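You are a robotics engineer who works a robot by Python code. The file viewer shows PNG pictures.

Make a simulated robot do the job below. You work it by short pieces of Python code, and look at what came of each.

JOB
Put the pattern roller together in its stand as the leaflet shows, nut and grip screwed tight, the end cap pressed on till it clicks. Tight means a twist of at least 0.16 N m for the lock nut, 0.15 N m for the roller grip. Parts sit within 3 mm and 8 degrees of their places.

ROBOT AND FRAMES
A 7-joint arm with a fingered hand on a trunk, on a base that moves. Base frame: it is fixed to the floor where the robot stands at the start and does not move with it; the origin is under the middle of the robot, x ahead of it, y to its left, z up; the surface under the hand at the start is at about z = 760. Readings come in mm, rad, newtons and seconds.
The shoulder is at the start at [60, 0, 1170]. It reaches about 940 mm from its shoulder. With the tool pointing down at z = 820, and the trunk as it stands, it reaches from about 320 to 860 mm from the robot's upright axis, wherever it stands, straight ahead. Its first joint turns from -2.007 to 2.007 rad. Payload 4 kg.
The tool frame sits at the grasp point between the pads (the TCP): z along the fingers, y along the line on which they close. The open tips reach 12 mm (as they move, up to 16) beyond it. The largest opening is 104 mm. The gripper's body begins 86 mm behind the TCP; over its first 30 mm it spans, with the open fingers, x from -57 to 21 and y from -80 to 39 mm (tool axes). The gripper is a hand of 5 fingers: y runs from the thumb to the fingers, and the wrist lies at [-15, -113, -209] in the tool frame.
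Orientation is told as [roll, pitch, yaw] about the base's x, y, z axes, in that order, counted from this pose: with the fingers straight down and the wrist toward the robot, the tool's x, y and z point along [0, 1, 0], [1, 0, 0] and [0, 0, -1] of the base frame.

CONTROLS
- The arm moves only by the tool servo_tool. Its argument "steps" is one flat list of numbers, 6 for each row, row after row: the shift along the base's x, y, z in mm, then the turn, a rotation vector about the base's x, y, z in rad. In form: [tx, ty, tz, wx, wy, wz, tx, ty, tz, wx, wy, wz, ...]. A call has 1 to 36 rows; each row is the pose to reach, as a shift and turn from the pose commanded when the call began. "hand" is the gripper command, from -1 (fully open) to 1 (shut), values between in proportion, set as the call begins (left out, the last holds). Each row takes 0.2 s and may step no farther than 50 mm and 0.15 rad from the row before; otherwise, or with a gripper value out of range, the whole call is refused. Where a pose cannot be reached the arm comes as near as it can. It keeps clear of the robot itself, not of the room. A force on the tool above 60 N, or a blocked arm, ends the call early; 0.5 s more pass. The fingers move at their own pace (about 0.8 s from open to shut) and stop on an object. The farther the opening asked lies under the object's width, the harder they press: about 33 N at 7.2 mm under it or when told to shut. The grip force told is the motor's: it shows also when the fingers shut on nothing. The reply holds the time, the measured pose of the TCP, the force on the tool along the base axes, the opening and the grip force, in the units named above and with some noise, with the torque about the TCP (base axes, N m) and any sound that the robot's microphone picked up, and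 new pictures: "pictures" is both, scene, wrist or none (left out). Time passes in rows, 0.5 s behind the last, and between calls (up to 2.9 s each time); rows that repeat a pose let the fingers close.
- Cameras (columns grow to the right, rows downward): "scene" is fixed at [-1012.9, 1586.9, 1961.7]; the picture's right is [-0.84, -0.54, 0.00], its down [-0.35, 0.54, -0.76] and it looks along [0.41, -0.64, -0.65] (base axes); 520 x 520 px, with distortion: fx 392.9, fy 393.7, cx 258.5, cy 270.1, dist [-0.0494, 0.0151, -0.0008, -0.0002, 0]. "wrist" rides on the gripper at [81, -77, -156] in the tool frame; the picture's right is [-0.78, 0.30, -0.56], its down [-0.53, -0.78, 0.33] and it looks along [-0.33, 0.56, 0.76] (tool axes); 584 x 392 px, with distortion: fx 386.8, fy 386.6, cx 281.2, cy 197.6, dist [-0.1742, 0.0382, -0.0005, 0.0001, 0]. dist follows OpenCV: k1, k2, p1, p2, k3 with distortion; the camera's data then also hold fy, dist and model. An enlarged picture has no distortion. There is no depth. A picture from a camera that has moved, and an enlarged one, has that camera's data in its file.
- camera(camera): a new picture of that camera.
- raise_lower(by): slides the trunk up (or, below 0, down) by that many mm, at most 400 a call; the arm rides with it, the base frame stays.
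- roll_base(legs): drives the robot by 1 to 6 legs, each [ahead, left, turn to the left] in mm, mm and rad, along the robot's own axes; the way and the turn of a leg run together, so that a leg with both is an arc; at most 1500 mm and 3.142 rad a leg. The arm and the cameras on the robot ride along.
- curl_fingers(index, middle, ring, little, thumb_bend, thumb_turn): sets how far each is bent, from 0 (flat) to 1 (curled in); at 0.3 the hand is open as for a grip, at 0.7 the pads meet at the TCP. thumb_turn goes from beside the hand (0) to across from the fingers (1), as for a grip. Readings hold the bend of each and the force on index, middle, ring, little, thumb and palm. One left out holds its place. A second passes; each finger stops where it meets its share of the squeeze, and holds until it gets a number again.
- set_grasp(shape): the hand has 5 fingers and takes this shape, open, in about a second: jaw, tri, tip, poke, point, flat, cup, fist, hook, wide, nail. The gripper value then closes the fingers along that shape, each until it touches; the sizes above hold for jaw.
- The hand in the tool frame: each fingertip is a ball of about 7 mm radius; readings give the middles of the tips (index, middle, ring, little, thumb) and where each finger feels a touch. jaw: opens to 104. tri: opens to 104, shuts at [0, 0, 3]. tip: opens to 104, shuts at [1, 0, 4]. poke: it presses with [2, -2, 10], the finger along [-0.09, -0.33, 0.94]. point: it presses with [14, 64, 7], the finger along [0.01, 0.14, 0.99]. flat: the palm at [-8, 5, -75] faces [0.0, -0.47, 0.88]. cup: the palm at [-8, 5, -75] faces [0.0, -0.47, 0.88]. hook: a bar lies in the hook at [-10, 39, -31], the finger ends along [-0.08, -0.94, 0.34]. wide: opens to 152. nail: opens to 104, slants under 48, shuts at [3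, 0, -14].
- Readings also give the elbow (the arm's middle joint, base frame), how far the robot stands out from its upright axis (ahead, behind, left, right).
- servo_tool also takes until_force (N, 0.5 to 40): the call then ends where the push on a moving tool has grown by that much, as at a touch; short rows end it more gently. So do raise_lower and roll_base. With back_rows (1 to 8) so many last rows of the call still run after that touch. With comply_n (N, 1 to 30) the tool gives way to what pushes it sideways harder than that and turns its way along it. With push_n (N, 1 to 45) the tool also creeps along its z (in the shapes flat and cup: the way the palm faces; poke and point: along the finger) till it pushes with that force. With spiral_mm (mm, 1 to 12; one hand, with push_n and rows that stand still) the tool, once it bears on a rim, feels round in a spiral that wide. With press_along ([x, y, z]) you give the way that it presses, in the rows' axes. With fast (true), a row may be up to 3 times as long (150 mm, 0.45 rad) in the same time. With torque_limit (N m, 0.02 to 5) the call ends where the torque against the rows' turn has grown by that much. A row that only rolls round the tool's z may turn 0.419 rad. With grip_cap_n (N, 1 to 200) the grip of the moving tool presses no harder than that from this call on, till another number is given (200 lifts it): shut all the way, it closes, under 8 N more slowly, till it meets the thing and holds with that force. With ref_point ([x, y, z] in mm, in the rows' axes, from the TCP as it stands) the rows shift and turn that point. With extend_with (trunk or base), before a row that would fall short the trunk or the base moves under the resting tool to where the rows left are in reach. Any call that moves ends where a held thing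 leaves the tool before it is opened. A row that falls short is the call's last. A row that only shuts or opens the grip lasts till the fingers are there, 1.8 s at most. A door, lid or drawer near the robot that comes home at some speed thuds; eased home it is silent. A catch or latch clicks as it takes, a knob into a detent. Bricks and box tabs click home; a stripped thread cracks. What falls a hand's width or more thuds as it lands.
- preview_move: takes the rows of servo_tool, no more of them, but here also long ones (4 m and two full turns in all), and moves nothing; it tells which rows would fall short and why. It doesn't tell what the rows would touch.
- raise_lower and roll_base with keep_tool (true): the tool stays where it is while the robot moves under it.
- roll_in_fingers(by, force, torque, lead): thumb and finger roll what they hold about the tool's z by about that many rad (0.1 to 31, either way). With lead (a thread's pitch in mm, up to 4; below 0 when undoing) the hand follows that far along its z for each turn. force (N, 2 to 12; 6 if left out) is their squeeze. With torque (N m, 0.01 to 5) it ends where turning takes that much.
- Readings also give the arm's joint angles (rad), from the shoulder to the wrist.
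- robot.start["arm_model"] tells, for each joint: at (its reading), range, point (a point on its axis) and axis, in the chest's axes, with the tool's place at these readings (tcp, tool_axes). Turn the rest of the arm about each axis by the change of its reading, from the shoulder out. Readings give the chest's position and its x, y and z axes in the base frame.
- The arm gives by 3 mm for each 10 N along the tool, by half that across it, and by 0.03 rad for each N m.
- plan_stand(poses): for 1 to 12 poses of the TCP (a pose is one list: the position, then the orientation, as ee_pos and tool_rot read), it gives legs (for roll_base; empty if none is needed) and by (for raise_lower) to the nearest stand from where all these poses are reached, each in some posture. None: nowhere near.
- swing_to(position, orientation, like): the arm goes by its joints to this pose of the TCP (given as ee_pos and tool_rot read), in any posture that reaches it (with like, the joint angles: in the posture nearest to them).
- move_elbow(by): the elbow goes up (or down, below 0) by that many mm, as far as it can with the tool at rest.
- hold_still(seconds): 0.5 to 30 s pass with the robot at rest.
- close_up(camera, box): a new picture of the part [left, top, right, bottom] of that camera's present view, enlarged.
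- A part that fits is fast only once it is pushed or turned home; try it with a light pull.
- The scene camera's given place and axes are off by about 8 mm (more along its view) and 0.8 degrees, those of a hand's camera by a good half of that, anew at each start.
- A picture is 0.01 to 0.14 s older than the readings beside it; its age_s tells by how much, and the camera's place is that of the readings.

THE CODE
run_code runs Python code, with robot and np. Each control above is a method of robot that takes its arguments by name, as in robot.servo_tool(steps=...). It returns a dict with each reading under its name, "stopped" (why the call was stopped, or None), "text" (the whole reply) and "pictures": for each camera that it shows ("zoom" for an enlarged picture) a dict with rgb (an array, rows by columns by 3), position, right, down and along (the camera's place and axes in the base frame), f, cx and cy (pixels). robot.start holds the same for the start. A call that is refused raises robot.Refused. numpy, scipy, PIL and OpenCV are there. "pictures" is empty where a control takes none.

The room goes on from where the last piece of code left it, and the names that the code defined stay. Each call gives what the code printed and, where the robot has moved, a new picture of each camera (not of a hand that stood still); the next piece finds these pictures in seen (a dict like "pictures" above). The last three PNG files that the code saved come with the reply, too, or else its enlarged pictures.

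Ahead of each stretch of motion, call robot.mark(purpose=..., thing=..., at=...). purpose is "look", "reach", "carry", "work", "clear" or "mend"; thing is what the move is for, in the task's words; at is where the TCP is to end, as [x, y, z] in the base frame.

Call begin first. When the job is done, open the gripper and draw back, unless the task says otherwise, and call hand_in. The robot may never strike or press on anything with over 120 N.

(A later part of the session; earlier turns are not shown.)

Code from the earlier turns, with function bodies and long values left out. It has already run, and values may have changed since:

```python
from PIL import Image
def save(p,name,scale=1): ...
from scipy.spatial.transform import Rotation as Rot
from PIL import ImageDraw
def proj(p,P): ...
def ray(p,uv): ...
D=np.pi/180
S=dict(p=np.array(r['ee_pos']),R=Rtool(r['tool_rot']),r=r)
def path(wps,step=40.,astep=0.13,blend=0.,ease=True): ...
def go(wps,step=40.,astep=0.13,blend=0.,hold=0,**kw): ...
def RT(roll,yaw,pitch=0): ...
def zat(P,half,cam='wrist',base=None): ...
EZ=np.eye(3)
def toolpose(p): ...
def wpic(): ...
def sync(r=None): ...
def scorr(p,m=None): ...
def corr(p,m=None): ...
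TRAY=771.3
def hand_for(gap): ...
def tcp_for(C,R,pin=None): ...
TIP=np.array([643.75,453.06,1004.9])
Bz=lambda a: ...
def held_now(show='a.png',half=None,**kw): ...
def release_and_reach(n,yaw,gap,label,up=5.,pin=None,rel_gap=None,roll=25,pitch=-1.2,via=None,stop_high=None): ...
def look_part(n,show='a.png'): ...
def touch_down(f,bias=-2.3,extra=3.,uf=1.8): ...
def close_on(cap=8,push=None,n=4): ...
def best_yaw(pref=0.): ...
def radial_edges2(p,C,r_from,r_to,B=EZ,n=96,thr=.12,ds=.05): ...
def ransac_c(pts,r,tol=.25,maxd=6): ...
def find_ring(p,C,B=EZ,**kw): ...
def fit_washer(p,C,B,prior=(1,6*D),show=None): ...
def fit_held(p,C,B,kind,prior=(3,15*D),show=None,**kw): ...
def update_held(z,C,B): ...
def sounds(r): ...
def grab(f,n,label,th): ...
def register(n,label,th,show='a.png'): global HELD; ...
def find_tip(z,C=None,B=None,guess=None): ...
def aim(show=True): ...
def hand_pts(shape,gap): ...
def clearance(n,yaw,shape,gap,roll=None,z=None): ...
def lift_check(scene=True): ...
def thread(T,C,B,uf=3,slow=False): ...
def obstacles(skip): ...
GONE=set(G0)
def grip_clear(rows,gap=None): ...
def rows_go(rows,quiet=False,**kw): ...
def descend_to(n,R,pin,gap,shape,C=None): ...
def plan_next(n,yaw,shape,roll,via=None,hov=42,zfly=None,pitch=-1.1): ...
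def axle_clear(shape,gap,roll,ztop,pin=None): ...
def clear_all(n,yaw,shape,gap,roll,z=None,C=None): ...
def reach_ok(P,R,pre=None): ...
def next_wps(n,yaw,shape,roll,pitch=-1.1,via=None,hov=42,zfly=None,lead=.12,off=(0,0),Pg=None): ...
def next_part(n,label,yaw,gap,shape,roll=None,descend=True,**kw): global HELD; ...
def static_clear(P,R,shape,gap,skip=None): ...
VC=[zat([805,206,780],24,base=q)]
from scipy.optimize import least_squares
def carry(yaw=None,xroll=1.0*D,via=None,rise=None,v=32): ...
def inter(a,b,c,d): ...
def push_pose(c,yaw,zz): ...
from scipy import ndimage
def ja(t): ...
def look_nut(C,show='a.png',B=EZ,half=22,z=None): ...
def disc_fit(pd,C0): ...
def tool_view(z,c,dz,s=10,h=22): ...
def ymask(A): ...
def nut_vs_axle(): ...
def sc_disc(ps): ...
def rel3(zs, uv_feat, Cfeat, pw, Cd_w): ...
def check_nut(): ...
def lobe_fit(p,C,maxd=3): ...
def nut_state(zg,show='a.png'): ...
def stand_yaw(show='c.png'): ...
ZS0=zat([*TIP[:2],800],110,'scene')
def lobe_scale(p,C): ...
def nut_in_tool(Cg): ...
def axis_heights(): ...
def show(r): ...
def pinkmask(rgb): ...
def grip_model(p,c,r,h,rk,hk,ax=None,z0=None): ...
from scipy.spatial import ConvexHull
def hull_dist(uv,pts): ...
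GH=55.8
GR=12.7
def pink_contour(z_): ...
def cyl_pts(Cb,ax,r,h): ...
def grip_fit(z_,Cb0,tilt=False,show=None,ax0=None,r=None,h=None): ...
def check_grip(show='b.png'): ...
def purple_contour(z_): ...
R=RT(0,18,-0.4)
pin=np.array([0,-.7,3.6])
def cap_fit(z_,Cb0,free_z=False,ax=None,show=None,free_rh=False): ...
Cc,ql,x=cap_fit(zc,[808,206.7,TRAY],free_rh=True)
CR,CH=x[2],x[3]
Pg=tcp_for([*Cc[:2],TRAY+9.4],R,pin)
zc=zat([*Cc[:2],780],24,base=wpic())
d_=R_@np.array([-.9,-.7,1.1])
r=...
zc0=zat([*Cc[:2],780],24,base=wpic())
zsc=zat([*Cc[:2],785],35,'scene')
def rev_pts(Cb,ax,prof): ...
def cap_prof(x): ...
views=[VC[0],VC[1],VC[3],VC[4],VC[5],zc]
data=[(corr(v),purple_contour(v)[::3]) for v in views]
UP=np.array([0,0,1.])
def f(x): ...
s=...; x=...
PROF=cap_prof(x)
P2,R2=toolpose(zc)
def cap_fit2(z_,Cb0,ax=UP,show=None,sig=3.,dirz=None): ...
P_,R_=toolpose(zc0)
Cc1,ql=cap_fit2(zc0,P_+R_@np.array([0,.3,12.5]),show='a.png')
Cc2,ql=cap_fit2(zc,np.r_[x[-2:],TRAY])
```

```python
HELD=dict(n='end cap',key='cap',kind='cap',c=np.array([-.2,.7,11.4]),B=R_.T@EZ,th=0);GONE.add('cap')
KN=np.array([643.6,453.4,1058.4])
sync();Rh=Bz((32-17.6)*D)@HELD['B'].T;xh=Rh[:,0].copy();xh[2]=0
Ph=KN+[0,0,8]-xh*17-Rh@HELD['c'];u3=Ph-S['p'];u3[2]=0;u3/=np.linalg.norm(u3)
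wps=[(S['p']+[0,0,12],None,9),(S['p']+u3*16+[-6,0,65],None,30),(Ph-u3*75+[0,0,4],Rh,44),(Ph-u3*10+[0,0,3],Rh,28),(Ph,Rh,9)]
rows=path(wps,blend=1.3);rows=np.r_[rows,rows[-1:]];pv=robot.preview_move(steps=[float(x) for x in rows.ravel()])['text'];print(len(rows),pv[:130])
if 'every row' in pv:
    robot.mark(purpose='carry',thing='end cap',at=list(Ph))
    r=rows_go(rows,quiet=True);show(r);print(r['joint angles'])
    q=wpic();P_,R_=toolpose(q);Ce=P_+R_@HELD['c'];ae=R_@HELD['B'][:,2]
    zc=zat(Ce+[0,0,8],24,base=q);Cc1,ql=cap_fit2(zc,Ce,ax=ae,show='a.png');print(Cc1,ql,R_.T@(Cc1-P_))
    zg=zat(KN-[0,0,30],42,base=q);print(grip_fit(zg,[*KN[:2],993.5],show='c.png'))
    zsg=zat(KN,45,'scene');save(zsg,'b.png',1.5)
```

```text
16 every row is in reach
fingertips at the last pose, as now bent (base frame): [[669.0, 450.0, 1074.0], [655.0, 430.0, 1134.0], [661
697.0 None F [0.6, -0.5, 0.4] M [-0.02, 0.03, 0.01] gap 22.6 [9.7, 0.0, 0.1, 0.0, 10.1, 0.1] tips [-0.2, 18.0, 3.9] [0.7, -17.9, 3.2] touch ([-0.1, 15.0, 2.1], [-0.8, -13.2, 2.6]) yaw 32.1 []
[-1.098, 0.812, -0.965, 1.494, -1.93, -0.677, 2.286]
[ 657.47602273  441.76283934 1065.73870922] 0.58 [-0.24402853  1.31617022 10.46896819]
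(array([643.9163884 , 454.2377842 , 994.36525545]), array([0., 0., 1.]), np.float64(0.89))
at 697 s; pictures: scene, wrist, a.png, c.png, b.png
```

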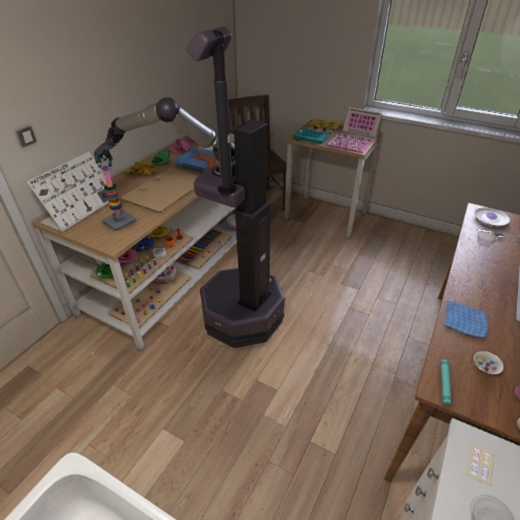

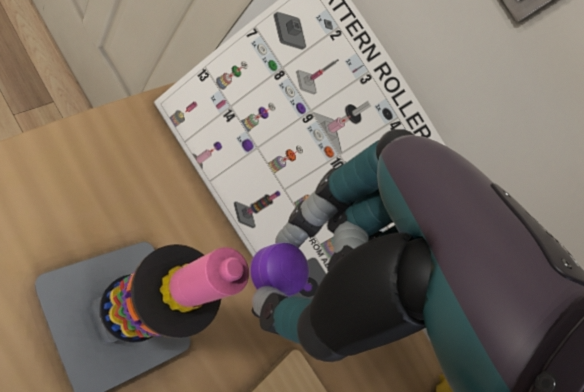

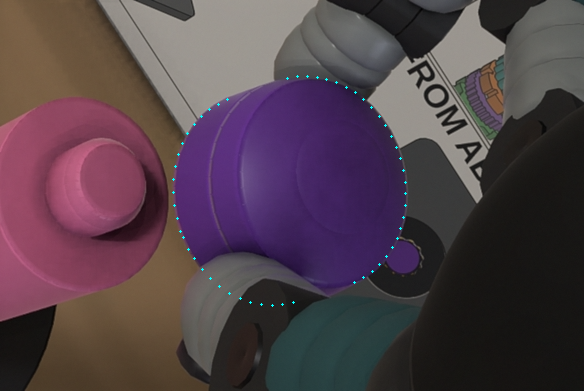

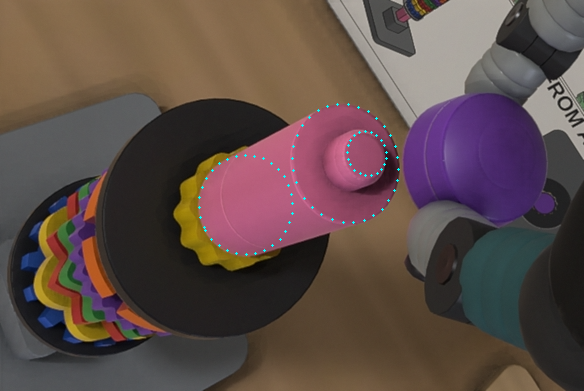

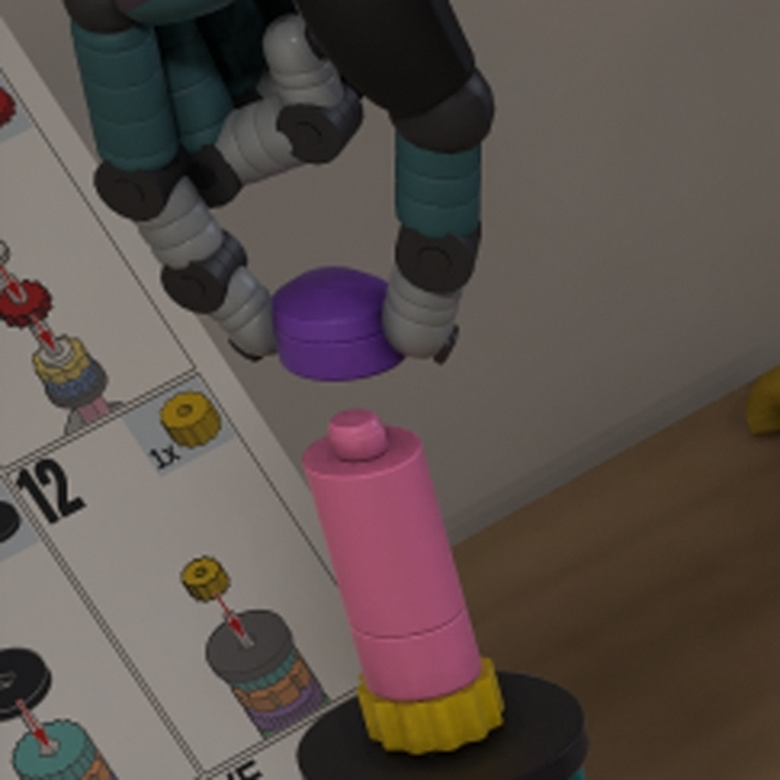

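```python
zs6=zat(KN+[0,0,8],30,'scene');ps=scorr(zs6);uc=proj(ps,Cc1+[0,0,0]);box=[int(uc[0]-80),int(uc[1]-90),int(uc[0]+80),int(uc[1]+80)]
im=Image.fromarray(zs6['rgb']).crop(box).resize((960,1020),Image.BICUBIC);d=ImageDraw.Draw(im)
for u_ in proj(ps,np.r_[cyl_pts(Cc1+[0,0,1.],UP,13.3,8.5)[::3],cyl_pts(np.array([644.1,453.5,1049.6]),UP,12.7,0)[:126:3]]):
    v=(u_-box[:2]+.5)*6;d.ellipse([v[0]-1.5,v[1]-1.5,v[0]+1.5,v[1]+1.5],fill=(0,255,255))
im.save('b.png')
zcw=zat(Ce+[0,0,8],18,base=q)
W=np.concatenate([tool_view(zc0,HELD['c'],8.5,s=12,h=21),tool_view(zcw,HELD['c'],8.5,s=12,h=21)],1);Image.fromarray(np.clip(W*1.6,0,255).astype(np.uint8)).save('a.png')
ps0=scorr(zsc);uc=proj(ps0,np.array([809.5,208.5,772]));box0=[int(uc[0]-80),int(uc[1]-90),int(uc[0]+80),int(uc[1]+40)]
im=Image.fromarray(np.clip(zsc['rgb']*1.5,0,255).astype(np.uint8)).crop(box0).resize((960,780),Image.BICUBIC);d=ImageDraw.Draw(im)
for u_ in proj(ps0,cyl_pts(np.array([809.5,208.5,771.3]),UP,13.3,8.5)[::3]):
    v=(u_-box0[:2]+.5)*6;d.ellipse([v[0]-1.5,v[1]-1.5,v[0]+1.5,v[1]+1.5],fill=(0,255,255))
im.save('c.png')
```

```text
at 697 s; pictures: b.png, a.png, c.png
```

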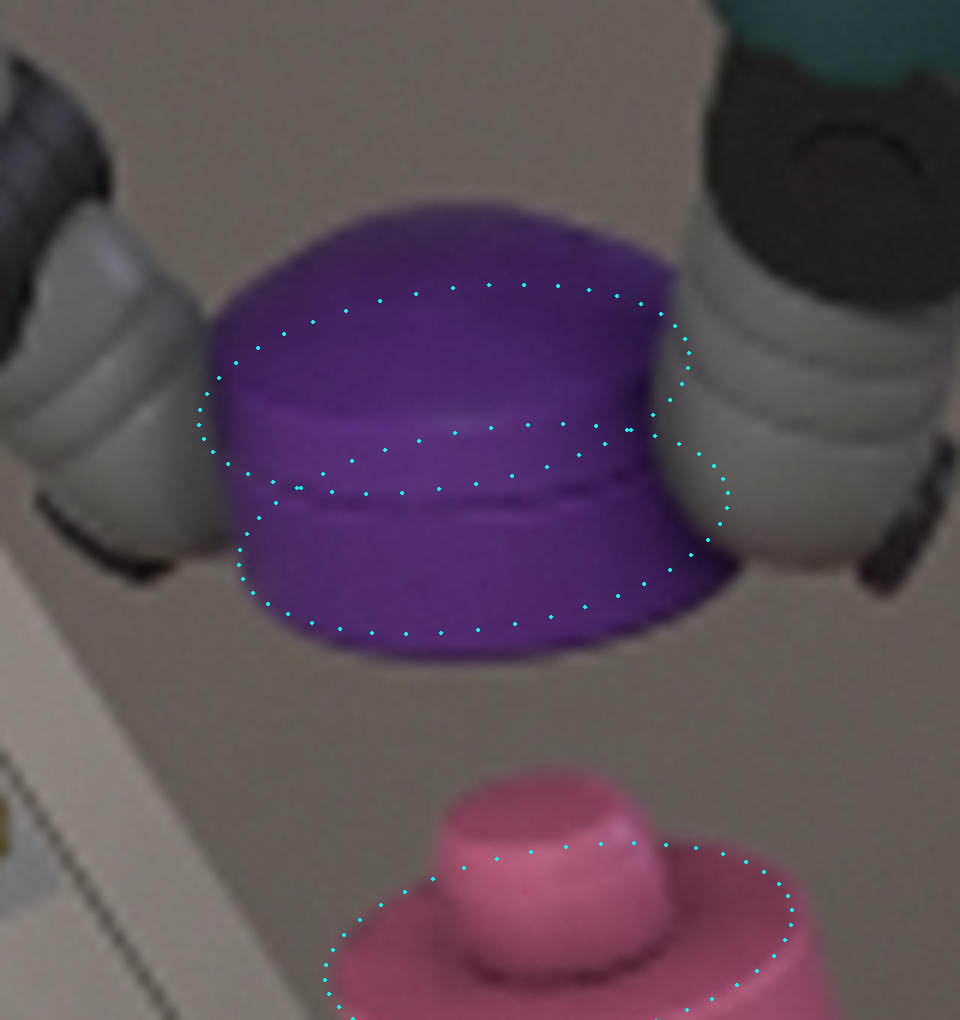

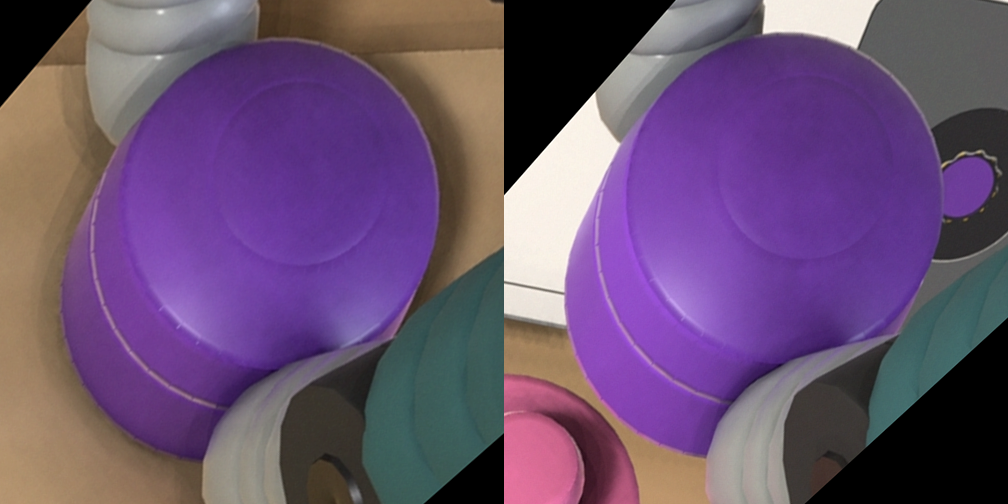

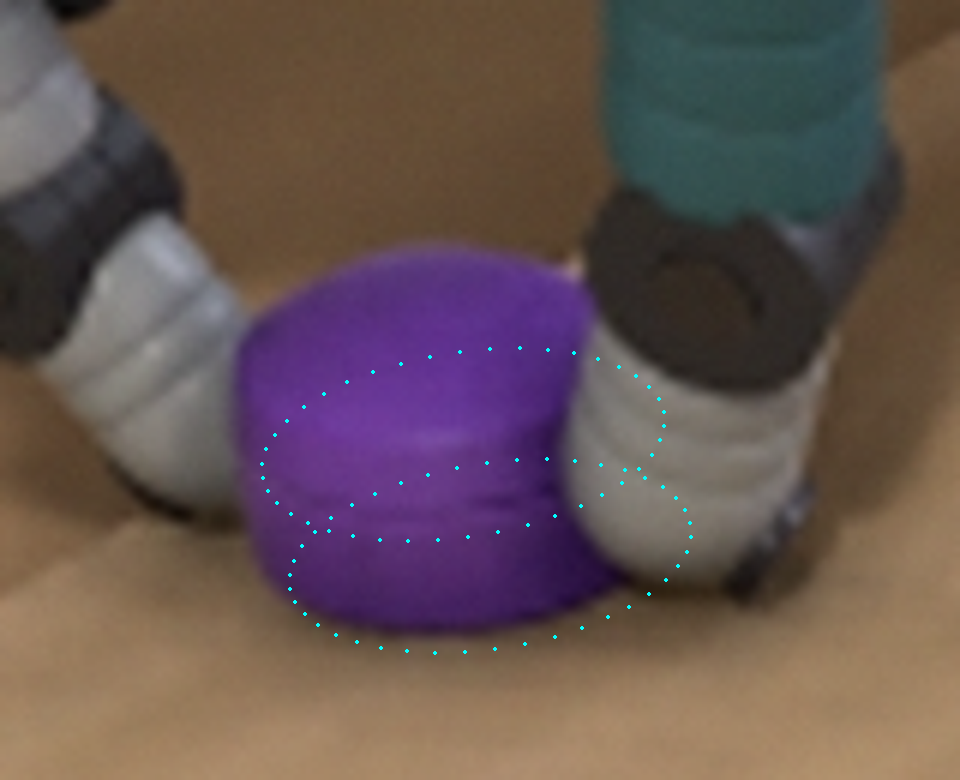

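```python
zref=views[5];pref=corr(zref);Cref=np.r_[809.07,207.52,TRAY]
def ring_pts(Cb,ax,r_,z_,a): 
    e1=np.cross([0,1,0],ax);e1/=np.linalg.norm(e1);e2=np.cross(ax,e1);return Cb+ax*z_+r_*(np.cos(a)[:,None]*e1+np.sin(a)[:,None]*e2)
def feat(z_,sg=1.3):
    g=np.log(z_['rgb'].astype(float).mean(2)+8);return g
ims=[]
for z_ in (zref,zcw):
    g=z_['rgb'].astype(float)[...,[0,1]].mean(2);h=ndimage.gaussian_filter(g,1.2)-ndimage.gaussian_filter(g,6);ims.append(Image.fromarray(np.clip(128+h*25,0,255).astype(np.uint8)).convert('RGB').resize((1168,782),Image.BICUBIC))
ims[0].crop((250,80,900,700)).save('a.png');ims[1].crop((220,40,950,740)).save('c.png')
```

```text
at 697 s; pictures: a.png, c.png
```

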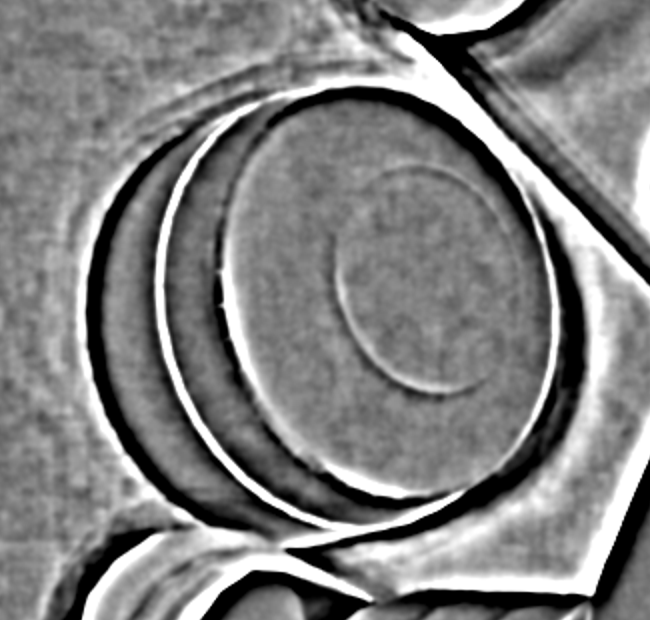

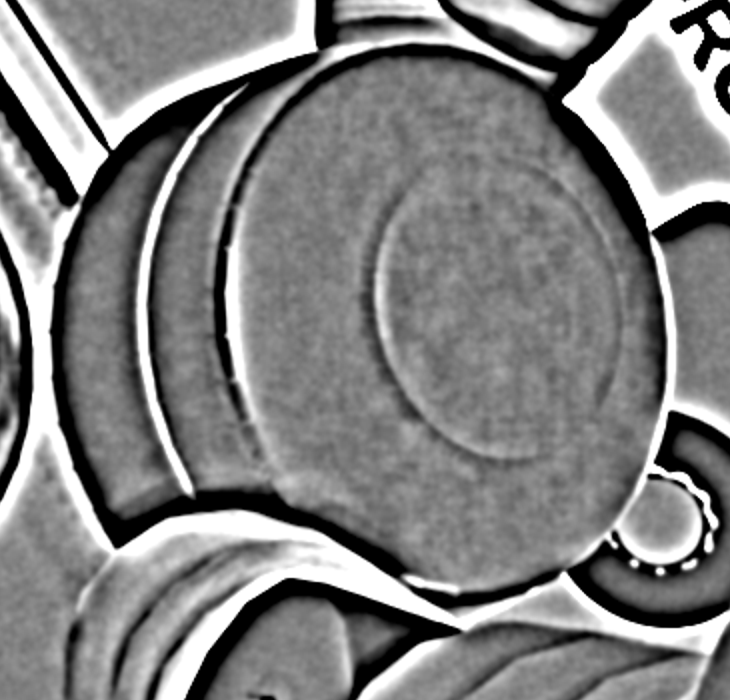

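```python
from scipy.spatial import cKDTree
RP=[[(87,300),(95,228),(125,172),(92,370),(115,440),(160,493),(210,527)],[(160,290),(168,215),(190,160),(225,120),(168,370),(197,440),(245,493),(300,520)],[(221,280),(226,200),(250,145),(235,355),(265,420),(320,472),(360,86),(440,108),(505,172),(545,255),(551,330),(535,405)],[(336,270),(348,325),(385,375),(440,395),(475,388),(420,165),(465,178),(500,218),(385,175)]]
HP=[[(51,340),(57,265),(80,200),(108,153),(58,420),(85,495),(115,545)],[(144,310),(150,235),(175,170),(210,120),(245,87),(152,400),(172,460),(190,492)],[(226,300),(232,215),(258,135),(300,78),(236,380),(255,435),(420,43),(490,55),(555,90),(650,230),(664,300),(666,370),(645,475),(610,535),(565,572)],[(376,300),(385,230),(410,185),(388,365),(425,425),(480,457),(535,457),(520,165),(570,195),(605,250),(622,320),(608,390)]]
RPu=[(np.array(a)+[250,80]+.5)/2-.5 for a in RP];HPu=[(np.array(a)+[220,40]+.5)/2-.5 for a in HP]
def ring_res(p,uvs,Cb,ax,rings):
    out=[];o=p['position']
    for uv,(r_,z_) in zip(uvs,rings):
        d=ray(p,np.array(uv,float));Cq=Cb+ax*z_;t=((Cq-o)@ax)/(d@ax);out.append(np.linalg.norm(o+d*t[:,None]-Cq,axis=1)-r_)
    return np.concatenate(out)
rings=lambda x:[(x[2],0.3),(x[2],x[3]),(x[4],x[5]),(x[6],x[7])]
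s=least_squares(lambda x:ring_res(pref,RPu,np.r_[x[:2],TRAY],UP,rings(x)),[809,207.5,13.4,8.5,13.3,14.5,7,19]);RG=rings(s.x);print(np.round(s.x,2),np.round(s.fun.std(),3))
pw=corr(zcw);P_,R_=toolpose(zcw)
def axof(x): a=np.r_[x[3:5],1.];return a/np.linalg.norm(a)
s=least_squares(lambda x:ring_res(pw,HPu,x[:3],axof(x),RG),[*Ce,0.001,0.001]);Ccap=s.x[:3];axc=axof(s.x);print(np.round(Ccap,2),'tilt x,y deg',np.round(axc[:2]/D,1),np.round(s.fun.std(),3),'in tool',np.round(R_.T@(Ccap-P_),2),np.round(R_.T@axc/D,1))
# scene: mould line and bottom edge
SP=[[(262,598),(320,640),(400,657),(480,659),(560,649),(640,627),(700,598),(742,565)],[(300,492),(370,505),(440,508),(510,503),(575,492),(620,478)],[(250,395),(330,420),(440,425),(540,410)]]
SPu=[(np.array(a)+.5)/6-.5+box[:2] for a in SP]
def fj(x):
    Cb=x[:3];ax=axof(x);return np.r_[ring_res(pw,HPu,Cb,ax,RG)/.12,ring_res(ps,SPu,Cb+ps['right']*x[5]+ps['down']*x[6],ax,RG[:3])/.35]
s=least_squares(fj,[*s.x,.01,.01]);print(np.round(s.x[:3],2),np.round(axof(s.x)[:2]/D,1),np.round(s.x[5:],2),np.round(s.fun[-18:],1))
```

```text
[809.05 207.58  14.07   8.95  12.69  13.89   7.02  18.08] 0.182
[ 659.34  441.6  1063.92] tilt x,y deg [-3.5 -2.1] 0.236 in tool [-1.36  2.78 12.32] [ -0.3  -3.1 -57.2]
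[ 659.31  441.57 1063.93] [-3.4 -1.9] [ 1.15 -1.01] [-1.7  0.6  1.2  1.3  0.8  0.2 -0.2  0.1 -1.8 -2.  -2.  -1.7 -1.  -0.9
  1.6  1.8  1.7  1.2]
at 697 s; pictures: none, as the robot has not moved
```

```python
axc=np.array([-3.9*D,-2.4*D,1.]);axc/=np.linalg.norm(axc);HELD['c']=np.array([-.5,1.7,11.2]);HELD['ax']=R_.T@axc
Cg,_,ql=grip_fit(zg,[*KN[:2],993.5]);KT=Cg+[0,0,GH+9];print(KT)
rv=np.cross(axc,UP);sync();Rh=Rot.from_rotvec(rv).as_matrix()@S['R'];Ph=KT+[0,0,3]-Rh@HELD['c']
robot.mark(purpose='carry',thing='end cap',at=list(Ph))
r=go([(Ph+[0,0,1.5],Rh,7),(Ph,Rh,1.5)],blend=.8,hold=1,quiet=True);show(r)
def check_cap():
    q=wpic();P_,R_=toolpose(q);Ce=P_+R_@HELD['c'];ae=R_@HELD['ax']
    zg=zat(KN-[0,0,30],42,base=q);Cg,_,ql=grip_fit(zg,[*KN[:2],994],show='c.png');KT=Cg+[0,0,GH+9];print('knob',np.round(KT,2),ql,'cap',np.round(Ce,2),'d',np.round(KT-Ce,2),'ax',np.round(ae[:2]/D,1))
    zs6=zat(KN+[0,0,0],30,'scene');ps=scorr(zs6);uc=proj(ps,KN);box=[int(uc[0]-80),int(uc[1]-90),int(uc[0]+80),int(uc[1]+80)]
    im=Image.fromarray(np.clip(zs6['rgb']*1.3,0,255).astype(np.uint8)).crop(box).resize((960,1020),Image.BICUBIC);d=ImageDraw.Draw(im)
    zs7=zat(KN-[0,0,30],40,'scene');p7=scorr(zs7);cs=pink_contour(zs7);e1=p7['right'];e2=p7['down'];x=np.array([.01,.01])
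    for fs in (4,1,.5): s=least_squares(lambda x:hull_dist(proj(p7,cyl_pts(Cg+e1*x[0]+e2*x[1],UP,GR,GH)),cs)+.5,x,loss='cauchy',f_scale=fs);x=s.x
    off=e1*x[0]+e2*x[1]
    for pts,col in ((cyl_pts(Ce+off,ae,13.4,8.7)[::3],(0,255,255)),(cyl_pts(Cg+off+[0,0,GH],UP,12.7,0)[:126:3],(255,255,0))):
        for u_ in proj(ps,pts):
            v=(u_-box[:2]+.5)*6;d.ellipse([v[0]-1.5,v[1]-1.5,v[0]+1.5,v[1]+1.5],fill=col)
    im.save('b.png');return KT-Ce
dd=check_cap()
```

```text
[ 643.9163884   454.2377842  1059.16525545]
698.3 None F [0.2, -0.2, -1.0] M [-0.03, -0.04, -0.01] gap 22.6 [9.9, 0.0, 0.1, 0.0, 10.2, 0.0] tips [-0.2, 18.0, 3.9] [0.7, -17.9, 3.2] touch ([0.1, 14.4, 1.8], [0.2, -13.1, 2.3]) yaw 32.1 []
knob [ 642.49  453.93 1059.26] 0.61 cap [ 641.37  453.   1062.78] d [ 1.12  0.93 -3.51] ax [ 0.  -0.1]
at 698 s; pictures: scene, wrist, c.png, b.png
```

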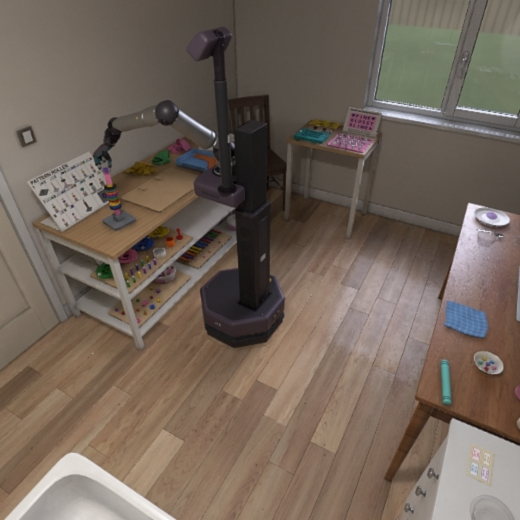

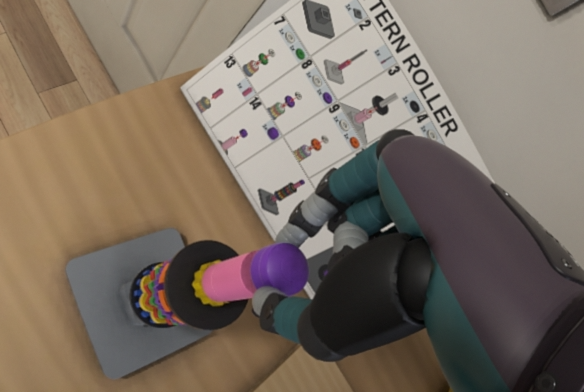

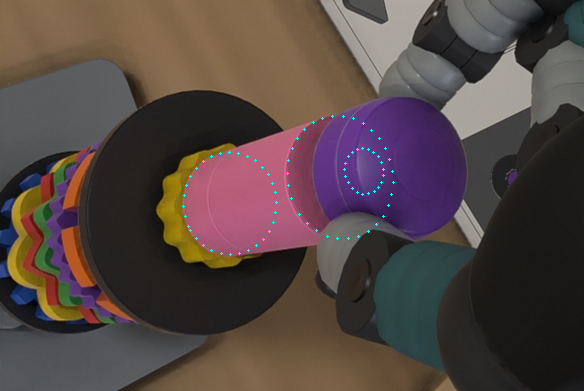

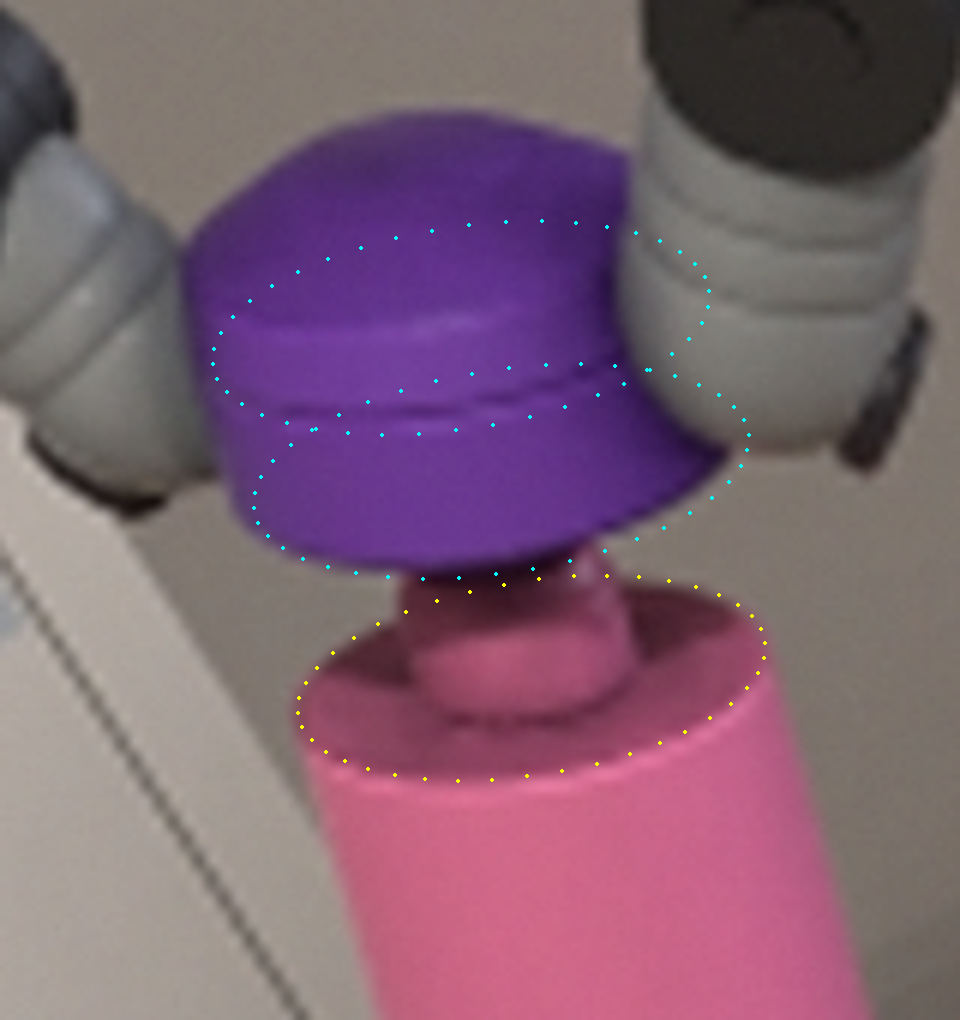

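```python
HELD['c']=HELD['c']+toolpose(wpic())[1].T@np.array([1.0,.6,.4])
robot.mark(purpose='work',thing='end cap',at=list(toolpose(wpic())[0]+[0,0,-13]))
r=rows_go([[.2,.3,-k,0,0,0] for k in np.arange(1,13)*1.3],until_force=3.5,grip_cap_n=18,quiet=True);show(r)
dd=check_cap()
```

```text
701.4 stopped in row 12: the force on the tool changed by as much as was ask F [0.4, -0.1, 2.0] M [-0.02, 0.02, -0.04] gap 20.6 [17.3, 0.1, 0.0, 0.0, 17.2, 0.1] tips [2.8, 16.3, 3.9] [1.2, -18.1, 2.8] touch ([2.3, 14.1, 3.6], [0.3, -12.9, 2.8]) yaw 32.1 []
knob [ 643.4   454.09 1060.75] 0.6 cap [ 644.41  453.77 1052.07] d [-1.01  0.31  8.68] ax [ 0.  -0.1]
at 701 s; pictures: scene, wrist, c.png, b.png
```

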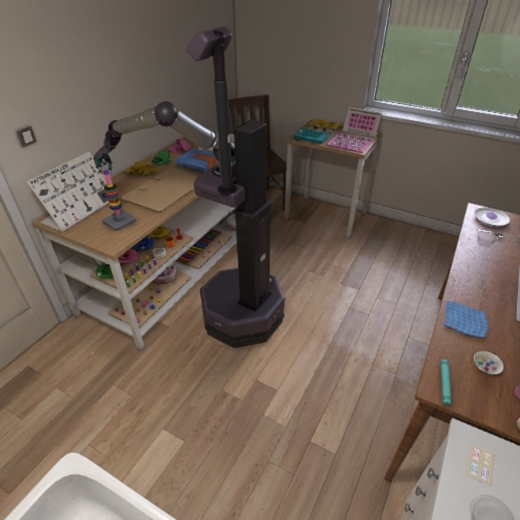

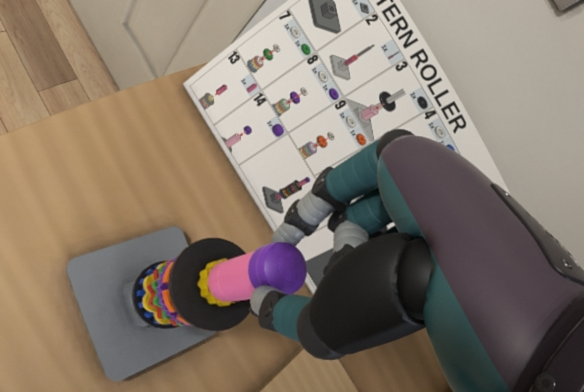

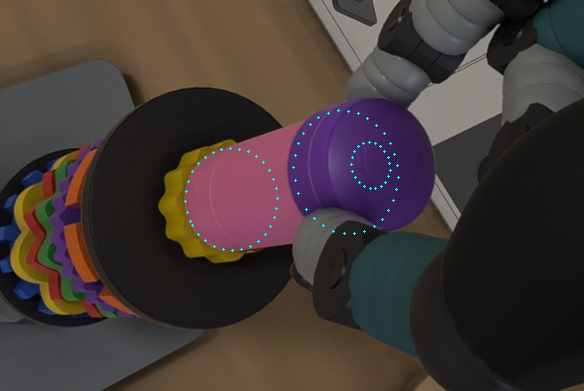

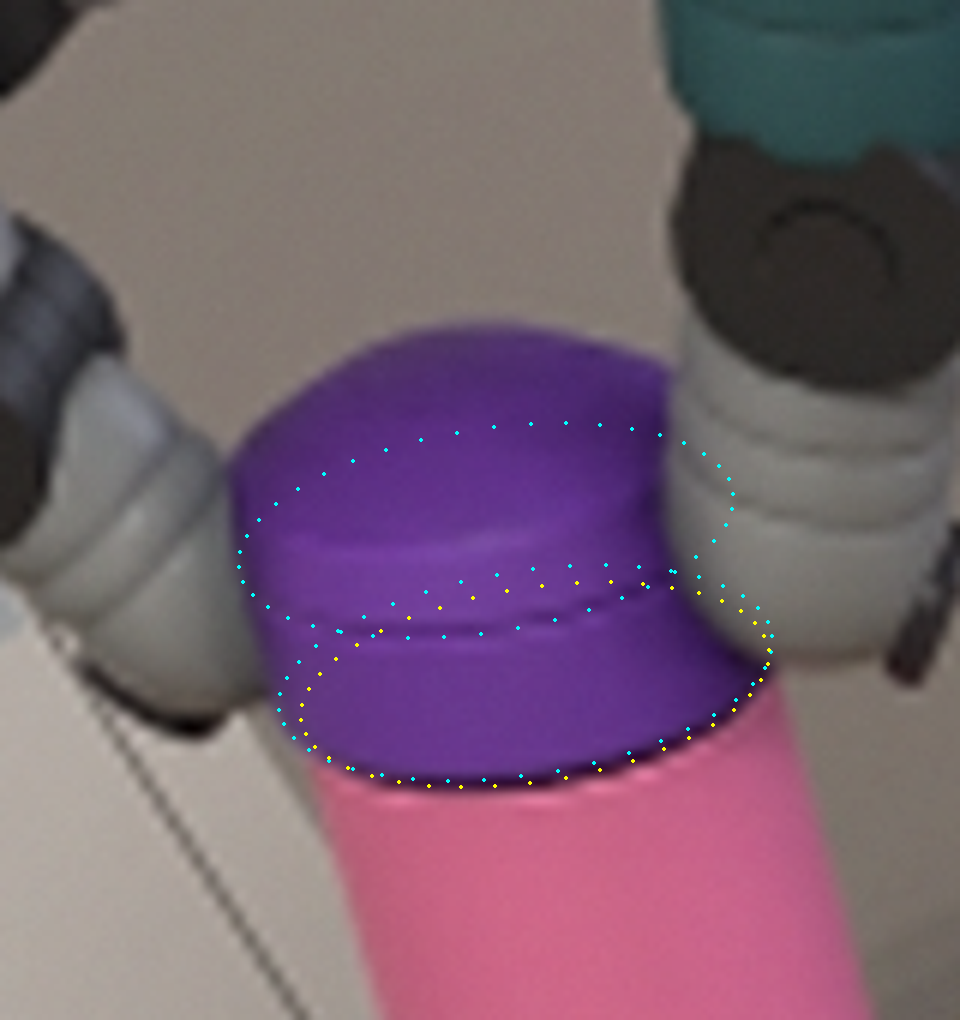

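```python
r=rows_go([[0,0,-k,0,0,0] for k in np.arange(1,11)*.9],until_force=16,quiet=True);show(r);print([l for l in r['text'].split('\n') if 'heard' in l or 'stop' in l])
dd=check_cap()
```

```text
703.5 None F [1.2, -1.1, 12.2] M [0.05, -0.02, 0.01] gap 21.3 [18.6, 0.0, 0.0, 0.1, 18.4, 0.0] tips [1.2, 15.8, 3.8] [3.2, -17.5, 3.0] touch ([2.8, 13.4, 4.2], [4.1, -13.0, 1.6]) yaw 32.2 ['heard: snap']
['heard: snap']
knob [ 636.37  458.22 1078.49] 0.2 cap [ 644.22  456.02 1049.31] d [-7.85  2.2  29.18] ax [-0.3 -0.4]
at 704 s; pictures: scene, wrist, c.png, b.png
```

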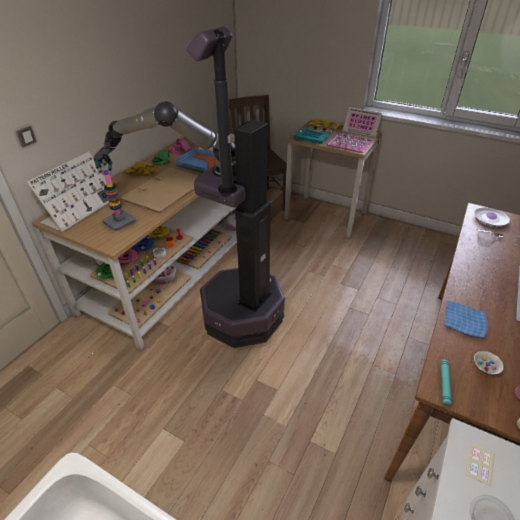

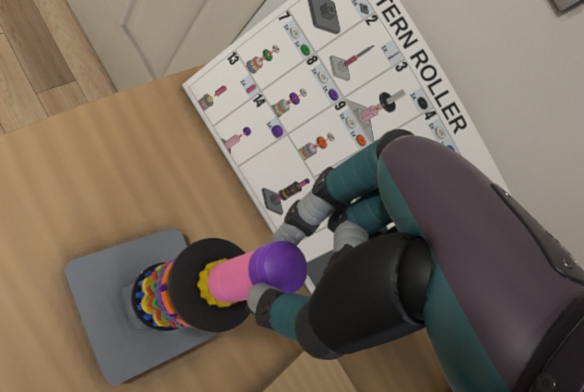

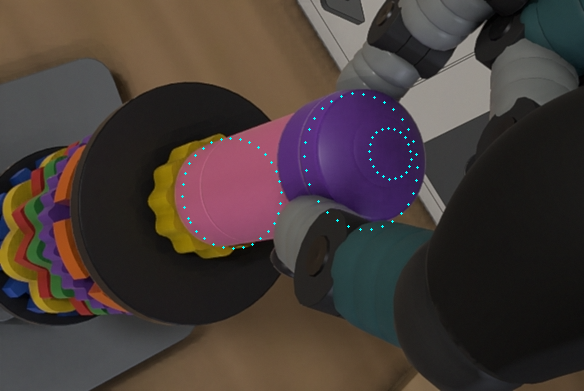

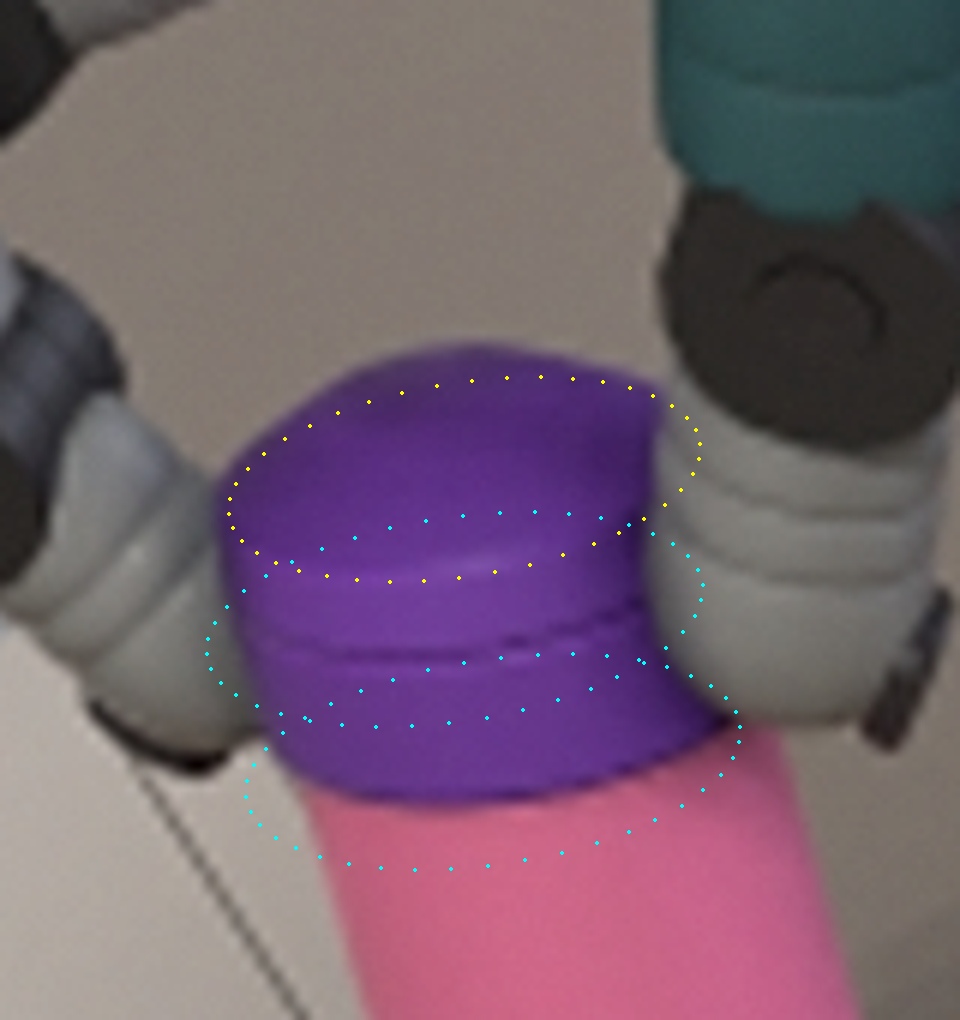

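```python
ZS2=zat([*TIP[:2],800],110,'scene')
robot.mark(purpose='work',thing='end cap',at=list(toolpose(wpic())[0]+[0,0,3]))
r=rows_go([[0,0,k,0,0,0] for k in (2,4,5.5,6.5,7.2,7.2,7.2)],grip_cap_n=10,quiet=True);show(r);print(r.get('mean force'))
zs8=zat(KN-[0,0,20],40,'scene');ZS3=zat([*TIP[:2],800],110,'scene')
Image.fromarray(np.concatenate([zs8['rgb'],ZS3['rgb'],np.clip(np.abs(ZS0['rgb'].astype(int)-ZS3['rgb'])*4,0,255).astype(np.uint8)],1)).save('a.png')
```

```text
705.0 None F [0.7, -0.5, 1.6] M [0.05, -0.03, 0.04] gap 21.3 [10.2, 0.0, 0.0, 0.1, 9.6, 0.0] tips [-0.5, 17.3, 3.8] [2.2, -18.5, 3.1] touch ([-0.5, 13.3, 3.4], [2.4, -12.7, 3.2]) yaw 32.1 []
[0.07, 0.46, 1.77]
at 705 s; pictures: scene, wrist, a.png
```

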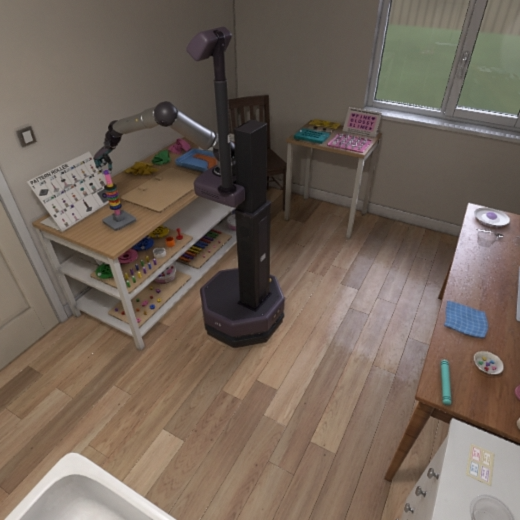

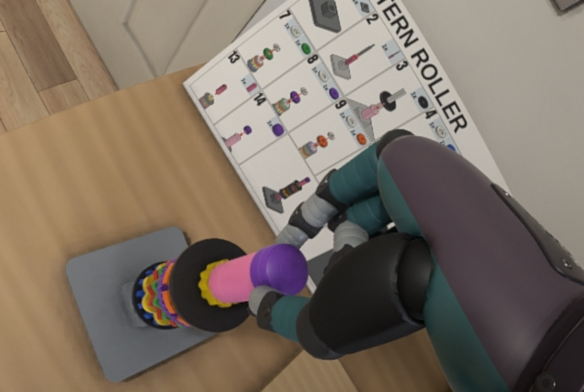

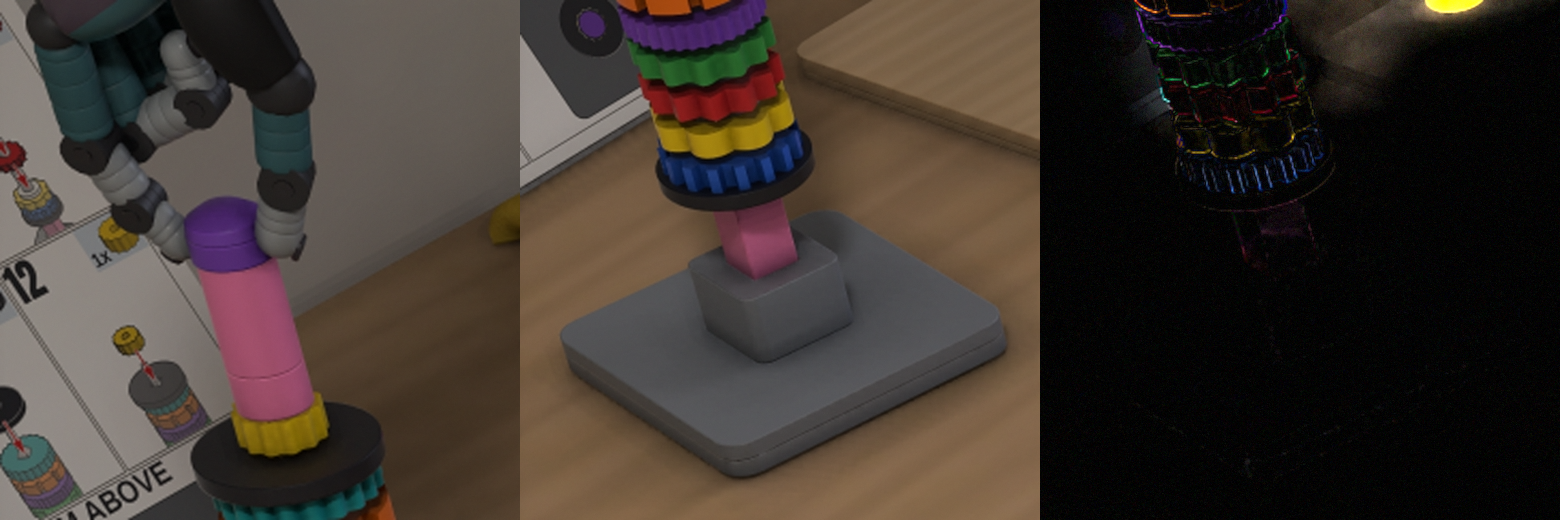

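```python
r=rows_go([[0,0,k,0,0,0] for k in (1.2,2.2,2.9,2.9,2.9)],quiet=True);show(r);print(r.get('mean force'))
zs8=zat(KN-[0,0,20],40,'scene');ZS3=zat([*TIP[:2],800],110,'scene')
Image.fromarray(np.concatenate([zs8['rgb'],ZS3['rgb'],np.clip(np.abs(ZS0['rgb'].astype(int)-ZS3['rgb'])*4,0,255).astype(np.uint8)],1)).save('a.png')
```

```text
706.1 None F [0.1, 0.6, -4.9] M [0.02, 0.03, -0.03] gap 20.9 [10.2, 0.0, 0.0, 0.0, 9.0, 0.0] tips [-0.4, 18.2, 3.2] [1.5, -17.4, 3.4] touch ([-1.5, 14.6, 2.9], [0.1, -13.4, 3.2]) yaw 32.0 []
[0.03, 0.28, -3.45]
at 706 s; pictures: scene, wrist, a.png
```

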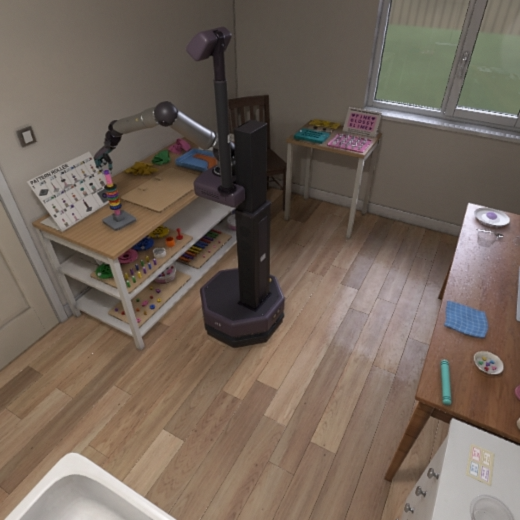

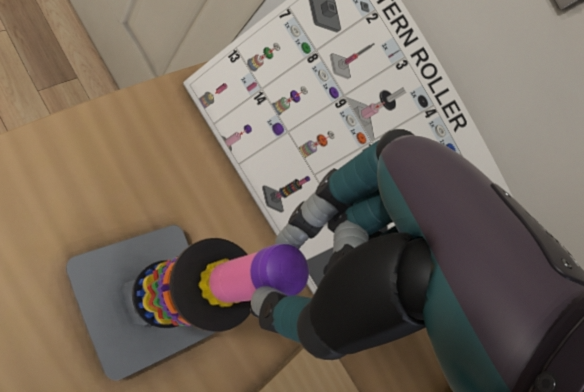

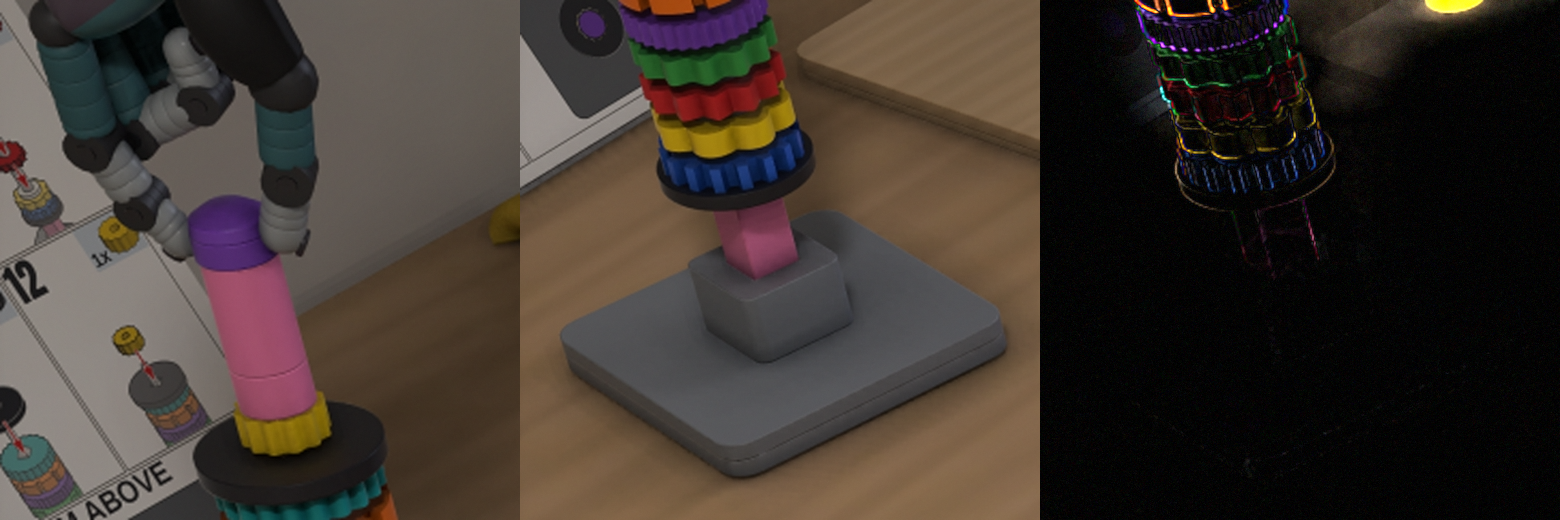

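```python
sync();side=S['R'][:,0].copy();side[2]=0;p0=S['p'].copy();Pe=p0-side*70+[-75,-60,60]
robot.mark(purpose='clear',thing='end cap',at=list(Pe))
rows=np.r_[[[0,0,-1,0,0,0]]*2,path([(p0+[0,0,3],None,3),(p0-side*34+[0,0,22],None,18),(Pe,RT(8,22,0),35)],blend=1.2)]
pv=robot.preview_move(steps=[float(x) for x in rows.ravel()])['text'];print(len(rows),pv[:100])
if 'every row' in pv:
    r=rows_go(rows,hand=-1,quiet=True);HELD=None;show(r)
    za=zat([*TIP[:2],1020],60,'scene');zb=zat([*TIP[:2],860],110,'scene')
    Image.fromarray(np.concatenate([za['rgb'],zb['rgb']],1)).resize((1560,780),Image.LANCZOS).save('a.png')
    zw=zat([*TIP[:2],980],110,base=wpic());save(zw,'b.png',1.6)
```

```text
10 every row is in reach
fingertips at the last pose, as now bent (base frame): [[620.0, 341.0, 1120.0]
709.9 None F [0.4, 0.2, -1.1] M [-0.01, -0.03, 0.0] gap 103.9 [0.0, 0.0, 0.1, 0.1, 0.0, 0.1] tips [-0.2, 57.9, 2.6] [0.2, -60.9, 1.1] touch None yaw 22.3 []
at 710 s; pictures: scene, wrist, a.png, b.png
```

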